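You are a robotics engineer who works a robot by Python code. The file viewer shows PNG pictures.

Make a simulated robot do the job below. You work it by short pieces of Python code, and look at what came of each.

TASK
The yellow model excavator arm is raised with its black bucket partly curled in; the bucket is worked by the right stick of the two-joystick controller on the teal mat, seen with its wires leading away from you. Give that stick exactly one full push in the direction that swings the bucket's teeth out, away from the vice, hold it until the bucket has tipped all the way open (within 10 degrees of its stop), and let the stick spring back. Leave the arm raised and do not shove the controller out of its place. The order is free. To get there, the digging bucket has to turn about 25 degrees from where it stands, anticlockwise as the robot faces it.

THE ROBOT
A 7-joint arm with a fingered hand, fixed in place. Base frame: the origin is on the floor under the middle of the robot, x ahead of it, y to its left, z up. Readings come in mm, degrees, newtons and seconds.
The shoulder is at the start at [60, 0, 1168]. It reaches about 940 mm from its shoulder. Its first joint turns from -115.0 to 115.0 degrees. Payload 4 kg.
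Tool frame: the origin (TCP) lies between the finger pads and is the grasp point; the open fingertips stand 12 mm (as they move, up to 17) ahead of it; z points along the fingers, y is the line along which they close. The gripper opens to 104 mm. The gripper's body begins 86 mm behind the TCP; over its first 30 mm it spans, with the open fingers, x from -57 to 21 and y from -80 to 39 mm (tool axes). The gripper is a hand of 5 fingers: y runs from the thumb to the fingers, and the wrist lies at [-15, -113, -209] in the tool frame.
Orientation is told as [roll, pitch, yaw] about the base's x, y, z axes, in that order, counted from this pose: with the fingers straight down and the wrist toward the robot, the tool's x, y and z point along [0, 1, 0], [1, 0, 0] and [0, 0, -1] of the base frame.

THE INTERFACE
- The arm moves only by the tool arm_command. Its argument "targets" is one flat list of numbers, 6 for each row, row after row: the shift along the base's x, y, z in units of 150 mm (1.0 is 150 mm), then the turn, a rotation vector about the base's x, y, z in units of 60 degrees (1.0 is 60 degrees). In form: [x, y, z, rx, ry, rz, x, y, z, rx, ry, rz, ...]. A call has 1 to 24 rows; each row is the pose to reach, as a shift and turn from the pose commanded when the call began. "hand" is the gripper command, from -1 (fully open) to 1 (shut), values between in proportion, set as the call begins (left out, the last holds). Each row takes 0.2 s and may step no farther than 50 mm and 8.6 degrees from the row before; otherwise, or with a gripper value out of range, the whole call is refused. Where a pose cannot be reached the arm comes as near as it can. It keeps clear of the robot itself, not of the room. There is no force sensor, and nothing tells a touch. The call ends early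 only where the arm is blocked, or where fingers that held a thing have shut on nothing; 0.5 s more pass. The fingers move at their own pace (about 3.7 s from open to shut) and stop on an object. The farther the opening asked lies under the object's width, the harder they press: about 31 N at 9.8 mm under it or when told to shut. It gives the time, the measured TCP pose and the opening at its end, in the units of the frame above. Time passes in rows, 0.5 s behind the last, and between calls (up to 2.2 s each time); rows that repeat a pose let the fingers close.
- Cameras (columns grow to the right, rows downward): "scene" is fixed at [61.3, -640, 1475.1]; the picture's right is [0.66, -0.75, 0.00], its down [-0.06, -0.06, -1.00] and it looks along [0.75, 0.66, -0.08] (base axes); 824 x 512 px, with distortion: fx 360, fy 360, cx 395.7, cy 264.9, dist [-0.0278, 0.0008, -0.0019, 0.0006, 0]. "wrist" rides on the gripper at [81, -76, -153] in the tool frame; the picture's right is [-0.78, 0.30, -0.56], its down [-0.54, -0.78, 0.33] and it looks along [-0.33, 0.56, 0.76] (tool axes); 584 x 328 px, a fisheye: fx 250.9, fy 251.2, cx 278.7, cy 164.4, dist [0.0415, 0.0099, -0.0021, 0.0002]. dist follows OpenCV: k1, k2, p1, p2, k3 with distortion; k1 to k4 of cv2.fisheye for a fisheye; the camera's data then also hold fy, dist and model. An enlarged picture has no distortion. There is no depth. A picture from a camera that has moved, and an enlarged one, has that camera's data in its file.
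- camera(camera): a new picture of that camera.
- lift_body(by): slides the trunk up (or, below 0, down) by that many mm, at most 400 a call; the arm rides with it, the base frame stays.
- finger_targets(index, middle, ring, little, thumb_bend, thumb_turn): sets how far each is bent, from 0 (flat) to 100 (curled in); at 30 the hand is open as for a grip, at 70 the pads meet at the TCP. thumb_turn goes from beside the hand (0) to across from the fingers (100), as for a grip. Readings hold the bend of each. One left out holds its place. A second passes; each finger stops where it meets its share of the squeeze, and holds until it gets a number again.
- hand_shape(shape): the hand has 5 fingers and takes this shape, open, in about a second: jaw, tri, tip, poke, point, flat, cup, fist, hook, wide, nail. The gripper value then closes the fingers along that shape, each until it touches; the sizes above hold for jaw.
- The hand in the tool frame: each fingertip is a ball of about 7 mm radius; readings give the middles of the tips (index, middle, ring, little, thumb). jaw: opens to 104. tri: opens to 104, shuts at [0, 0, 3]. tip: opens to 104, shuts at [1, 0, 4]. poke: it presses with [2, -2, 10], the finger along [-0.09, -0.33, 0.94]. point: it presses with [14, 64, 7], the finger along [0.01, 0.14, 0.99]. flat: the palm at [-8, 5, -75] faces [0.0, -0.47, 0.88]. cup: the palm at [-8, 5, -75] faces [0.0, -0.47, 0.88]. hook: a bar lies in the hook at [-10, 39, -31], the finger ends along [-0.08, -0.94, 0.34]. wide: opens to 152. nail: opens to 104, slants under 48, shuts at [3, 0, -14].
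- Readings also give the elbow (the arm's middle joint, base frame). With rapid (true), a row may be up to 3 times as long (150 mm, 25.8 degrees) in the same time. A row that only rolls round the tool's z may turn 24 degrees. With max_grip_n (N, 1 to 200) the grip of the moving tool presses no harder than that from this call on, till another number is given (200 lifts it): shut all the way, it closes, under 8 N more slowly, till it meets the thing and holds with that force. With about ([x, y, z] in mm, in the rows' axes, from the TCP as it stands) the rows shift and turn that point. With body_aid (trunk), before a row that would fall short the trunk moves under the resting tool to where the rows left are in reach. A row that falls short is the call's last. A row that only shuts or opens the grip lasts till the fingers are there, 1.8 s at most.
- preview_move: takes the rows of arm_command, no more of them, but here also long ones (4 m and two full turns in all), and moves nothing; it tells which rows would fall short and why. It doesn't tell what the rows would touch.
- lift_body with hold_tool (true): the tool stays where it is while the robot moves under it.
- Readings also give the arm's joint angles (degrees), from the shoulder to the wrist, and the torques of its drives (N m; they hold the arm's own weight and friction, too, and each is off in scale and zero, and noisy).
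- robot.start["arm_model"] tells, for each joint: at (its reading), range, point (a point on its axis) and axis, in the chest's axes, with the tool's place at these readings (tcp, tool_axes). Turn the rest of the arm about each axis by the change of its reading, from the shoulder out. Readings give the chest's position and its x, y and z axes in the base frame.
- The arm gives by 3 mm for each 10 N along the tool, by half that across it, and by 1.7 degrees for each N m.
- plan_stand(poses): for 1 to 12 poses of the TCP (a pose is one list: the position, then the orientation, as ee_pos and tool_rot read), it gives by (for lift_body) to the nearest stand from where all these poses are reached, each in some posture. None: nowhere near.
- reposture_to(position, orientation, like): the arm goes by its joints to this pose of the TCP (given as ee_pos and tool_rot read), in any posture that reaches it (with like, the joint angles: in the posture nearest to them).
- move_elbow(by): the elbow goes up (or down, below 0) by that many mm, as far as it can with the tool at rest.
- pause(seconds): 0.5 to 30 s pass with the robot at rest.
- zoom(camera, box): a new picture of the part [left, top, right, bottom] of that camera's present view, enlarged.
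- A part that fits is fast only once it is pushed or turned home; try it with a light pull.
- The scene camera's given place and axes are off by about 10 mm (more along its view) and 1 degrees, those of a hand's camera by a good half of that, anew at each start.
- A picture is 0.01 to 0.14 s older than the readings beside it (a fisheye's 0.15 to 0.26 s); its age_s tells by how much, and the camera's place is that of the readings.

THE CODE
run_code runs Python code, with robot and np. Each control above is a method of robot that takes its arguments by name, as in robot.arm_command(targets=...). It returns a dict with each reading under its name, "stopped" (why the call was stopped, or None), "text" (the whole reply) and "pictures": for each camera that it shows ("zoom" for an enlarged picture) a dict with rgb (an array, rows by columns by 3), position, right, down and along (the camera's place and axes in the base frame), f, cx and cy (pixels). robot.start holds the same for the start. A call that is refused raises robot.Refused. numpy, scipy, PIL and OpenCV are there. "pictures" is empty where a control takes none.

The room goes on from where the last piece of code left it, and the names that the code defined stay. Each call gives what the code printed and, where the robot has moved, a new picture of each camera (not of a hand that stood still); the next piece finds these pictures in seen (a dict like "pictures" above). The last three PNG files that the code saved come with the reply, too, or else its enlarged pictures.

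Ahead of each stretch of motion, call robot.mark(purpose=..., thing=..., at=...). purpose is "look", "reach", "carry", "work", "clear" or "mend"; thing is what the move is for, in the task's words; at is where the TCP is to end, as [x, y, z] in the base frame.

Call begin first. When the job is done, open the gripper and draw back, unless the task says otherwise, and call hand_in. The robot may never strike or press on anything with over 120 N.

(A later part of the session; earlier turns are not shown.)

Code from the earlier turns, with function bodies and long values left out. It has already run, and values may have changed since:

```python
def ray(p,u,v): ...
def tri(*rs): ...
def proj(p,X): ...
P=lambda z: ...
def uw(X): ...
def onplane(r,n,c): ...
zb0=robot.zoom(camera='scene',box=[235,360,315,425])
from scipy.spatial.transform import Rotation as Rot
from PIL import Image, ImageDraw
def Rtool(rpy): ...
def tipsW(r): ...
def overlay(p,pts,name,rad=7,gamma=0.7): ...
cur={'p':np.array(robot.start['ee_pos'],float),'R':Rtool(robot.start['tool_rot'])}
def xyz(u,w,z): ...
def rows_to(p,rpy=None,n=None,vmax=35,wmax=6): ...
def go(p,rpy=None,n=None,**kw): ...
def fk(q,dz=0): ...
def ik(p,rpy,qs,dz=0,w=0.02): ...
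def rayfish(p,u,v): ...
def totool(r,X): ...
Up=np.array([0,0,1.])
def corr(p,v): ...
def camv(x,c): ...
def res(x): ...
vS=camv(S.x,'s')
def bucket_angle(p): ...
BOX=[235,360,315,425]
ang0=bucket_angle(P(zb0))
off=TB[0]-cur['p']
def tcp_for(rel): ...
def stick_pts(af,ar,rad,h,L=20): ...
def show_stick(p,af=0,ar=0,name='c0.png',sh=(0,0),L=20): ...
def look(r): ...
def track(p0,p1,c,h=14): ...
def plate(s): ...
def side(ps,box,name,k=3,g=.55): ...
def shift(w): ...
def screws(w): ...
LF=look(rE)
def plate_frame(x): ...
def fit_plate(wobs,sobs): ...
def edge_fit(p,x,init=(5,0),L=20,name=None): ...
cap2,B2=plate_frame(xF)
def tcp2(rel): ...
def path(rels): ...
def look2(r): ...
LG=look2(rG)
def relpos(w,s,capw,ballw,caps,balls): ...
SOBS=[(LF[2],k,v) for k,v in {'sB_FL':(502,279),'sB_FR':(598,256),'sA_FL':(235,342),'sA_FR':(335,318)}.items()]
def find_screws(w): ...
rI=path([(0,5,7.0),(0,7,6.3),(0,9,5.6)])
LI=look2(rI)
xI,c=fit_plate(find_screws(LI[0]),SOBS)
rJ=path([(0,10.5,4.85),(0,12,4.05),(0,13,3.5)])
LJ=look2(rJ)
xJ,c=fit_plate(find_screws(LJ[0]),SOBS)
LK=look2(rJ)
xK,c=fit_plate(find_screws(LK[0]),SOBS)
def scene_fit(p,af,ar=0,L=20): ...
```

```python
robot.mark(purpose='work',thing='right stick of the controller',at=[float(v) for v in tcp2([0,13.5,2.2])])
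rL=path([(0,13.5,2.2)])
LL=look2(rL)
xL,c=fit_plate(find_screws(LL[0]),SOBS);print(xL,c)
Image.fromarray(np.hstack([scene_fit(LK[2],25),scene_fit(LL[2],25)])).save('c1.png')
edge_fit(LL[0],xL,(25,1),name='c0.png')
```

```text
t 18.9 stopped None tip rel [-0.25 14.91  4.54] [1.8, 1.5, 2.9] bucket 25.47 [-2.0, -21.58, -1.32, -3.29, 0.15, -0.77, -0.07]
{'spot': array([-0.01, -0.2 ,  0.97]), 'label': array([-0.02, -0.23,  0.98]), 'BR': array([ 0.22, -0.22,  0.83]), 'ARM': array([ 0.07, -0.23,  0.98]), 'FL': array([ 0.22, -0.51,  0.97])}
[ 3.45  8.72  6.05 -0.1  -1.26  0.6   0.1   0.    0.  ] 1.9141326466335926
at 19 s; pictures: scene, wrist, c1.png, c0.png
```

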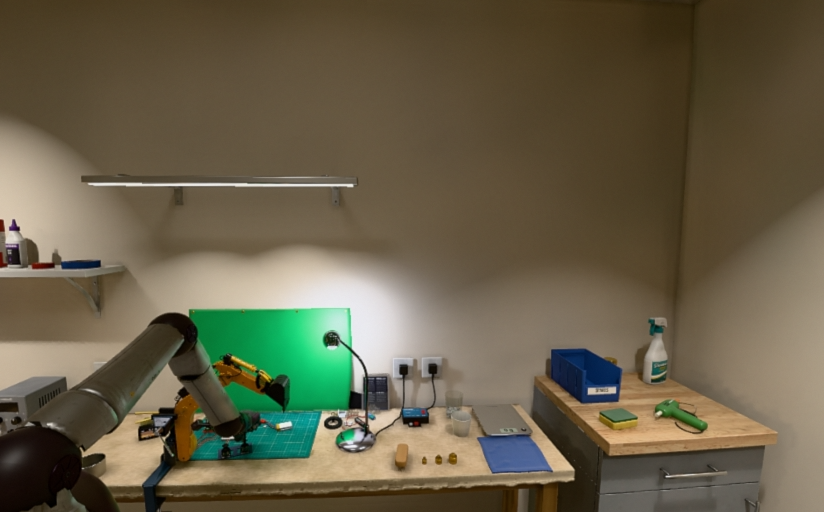

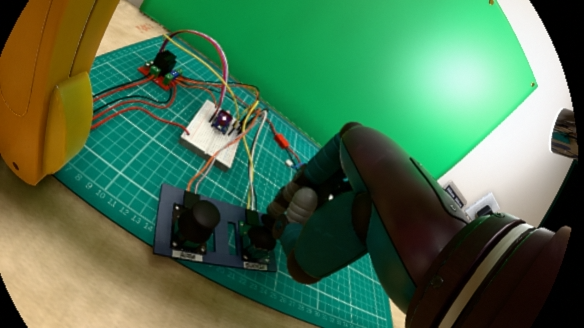

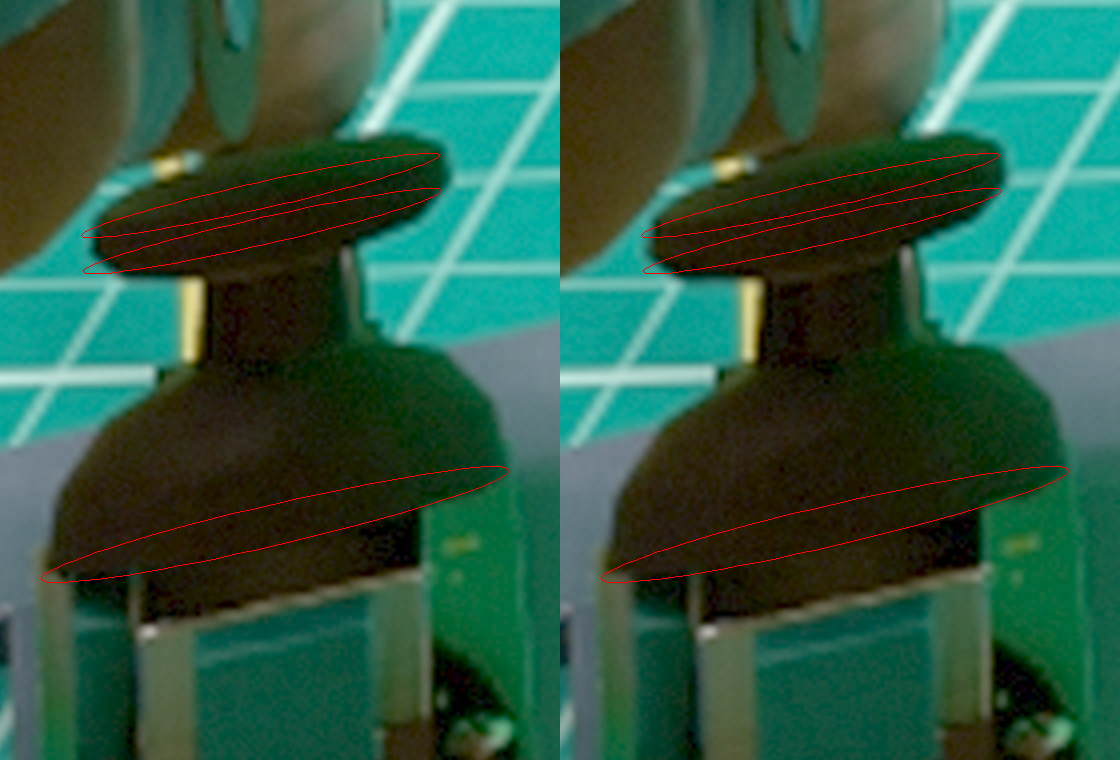

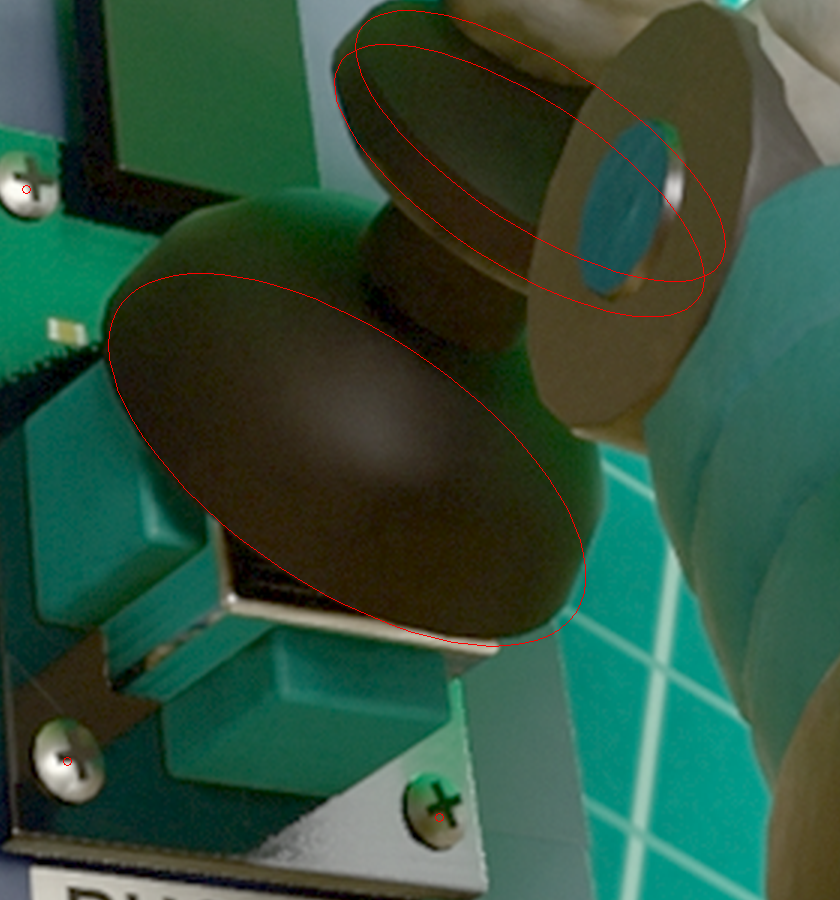

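```python
end=xyz(60,520,895)
robot.mark(purpose='clear',thing='right stick of the controller',at=[float(v) for v in end])
e=B2.T@(end+off-cap2);a=np.array([0,0,22.])
rels=[(0,11.5,5.5),(0,8.5,9.5),(0,6,15),tuple(a)]+[tuple(a+(e-a)*s) for s in (.07,.18,.33,.5,.67,.82,.94,1)]
print(robot.preview_move(targets=[float(v) for q in rels for v in list((tcp2(q)-cur['p'])/150)+[0,0,0]])['text'])
rM=path(rels);print(rM['stopped'],rM['ee_pos'])
if rM['stopped'] is None: rM=robot.hand_shape(shape='jaw')
print(rM['text'])
s=P(robot.zoom(camera='scene',box=[208,432,262,468]));b=P(robot.zoom(camera='scene',box=BOX));w=P(robot.zoom(camera='wrist',box=[190,110,290,210]))
print('bucket',bucket_angle(b)-ang0,'boom shift px',track(P(zb0),b,(52,138)),track(P(zb0),b,(166,177)))
print({k:track(LF[2],s,c) for k,c in {'label':(550,291),'BR':(640,152),'ARM':(286,353)}.items()})
overlay(s,[],'c0.png');overlay(b,[],'c1.png',gamma=1);overlay(w,[],'c2.png')
```

```text
every row is in reach
fingertips at the last pose, as now bent (base frame): [[410.0, 328.0, 893.0], [403.0, 304.0, 937.0], [411.0, 289.0, 943.0], [417.0, 278.0, 949.0], [394.0, 316.0, 932.0]]
None [411.0, 326.8, 896.1]
time_s: 22.7
ee_pos: [411.1, 327.0, 895.9]
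tool_rot: [0.1, -21.9, 48.1]
width: 94.7
shape: jaw
bend: [33.0, 32.0, 34.0, 40.0, 35.0, 98.0]
fingertips: [[2.9, 54.8, 4.0], [-10.9, 56.9, 3.8], [-28.2, 54.1, 2.3], [-42.8, 48.9, -15.2], [0.0, -57.0, 2.0]]
joint angles: [-46.2, 49.6, -9.9, 125.6, -13.5, -55.3, 10.0]
joint torques: [-1.72, -17.26, -1.38, -0.8, 0.17, -1.26, -0.02]
elbow: [246.3, 189.1, 1395.1]
trunk travel left (down, up): [-748.0, 242.0]
chest position: [0.8, 1.1, 1166.9]
chest axes: [[1.0, 0.0, -0.0011], [0.0, 1.0, -0.0017], [0.0011, 0.0017, 1.0]]
bucket 25.47387633090795 boom shift px [0.01 0.02 1.  ] [0.01 0.05 1.  ]
{'label': array([ 0.  , -0.24,  0.94]), 'BR': array([ 0.06, -0.26,  0.96]), 'ARM': array([ 0.09, -0.22,  0.98])}
at 23 s; pictures: scene, wrist, c0.png, c1.png, c2.png
```

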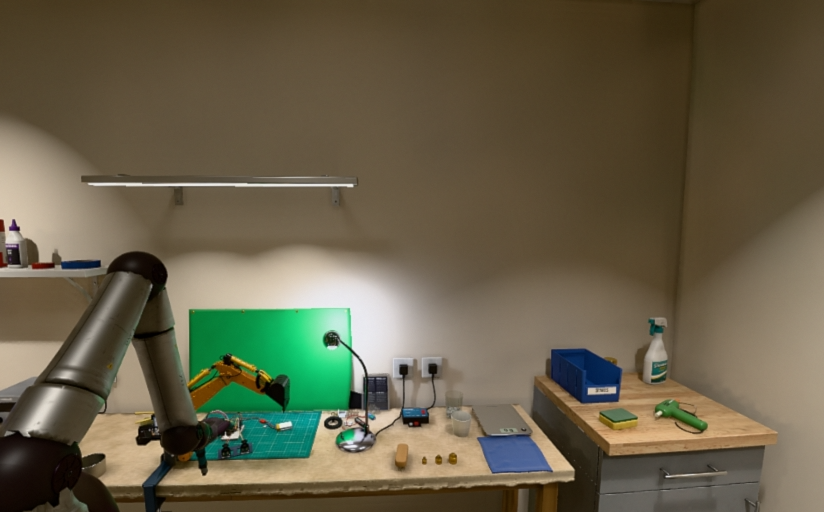

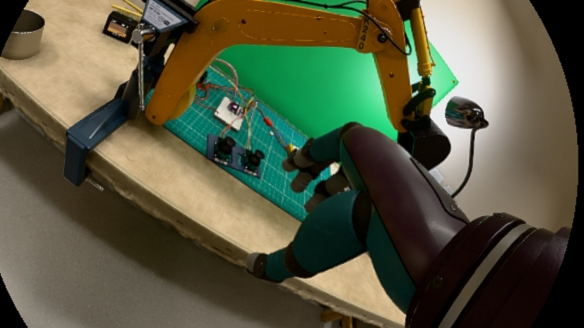

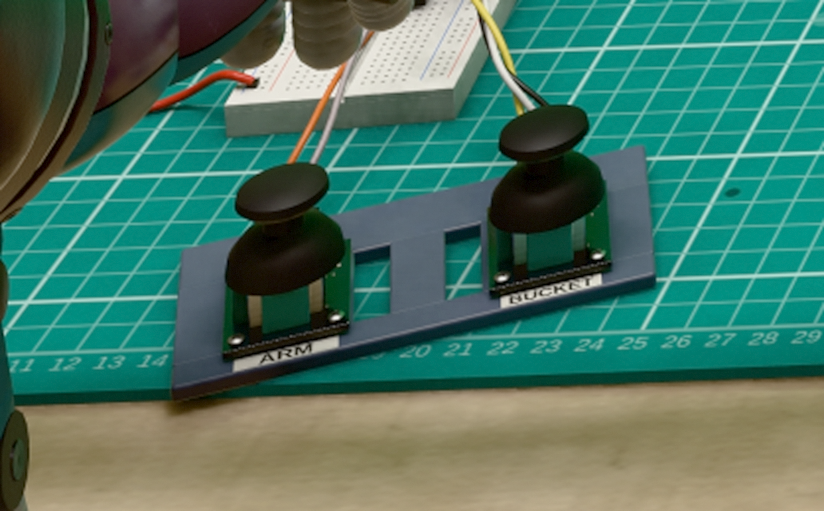

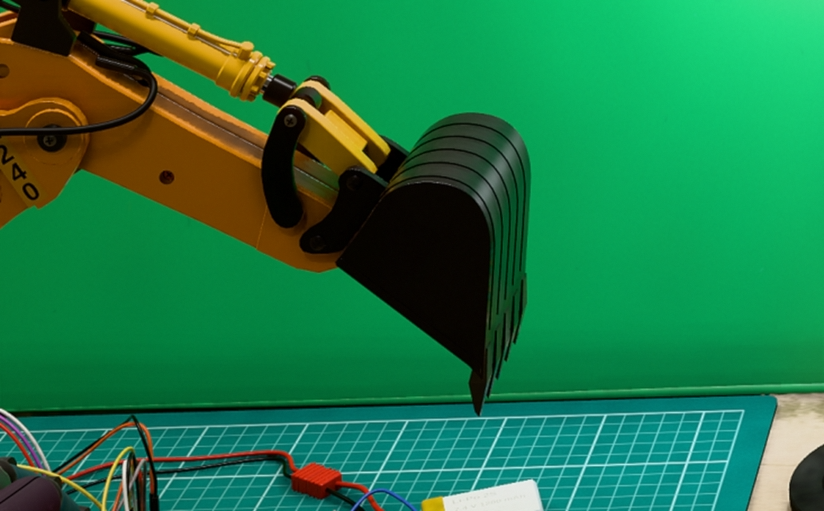

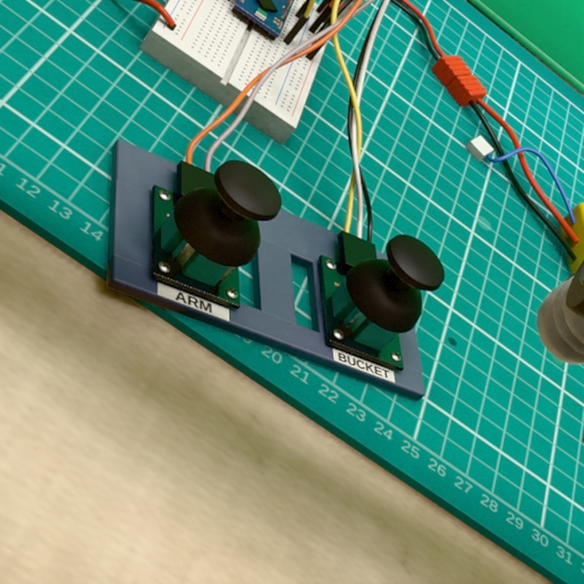

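Request:
hand_in()

```text
Handed in.
```

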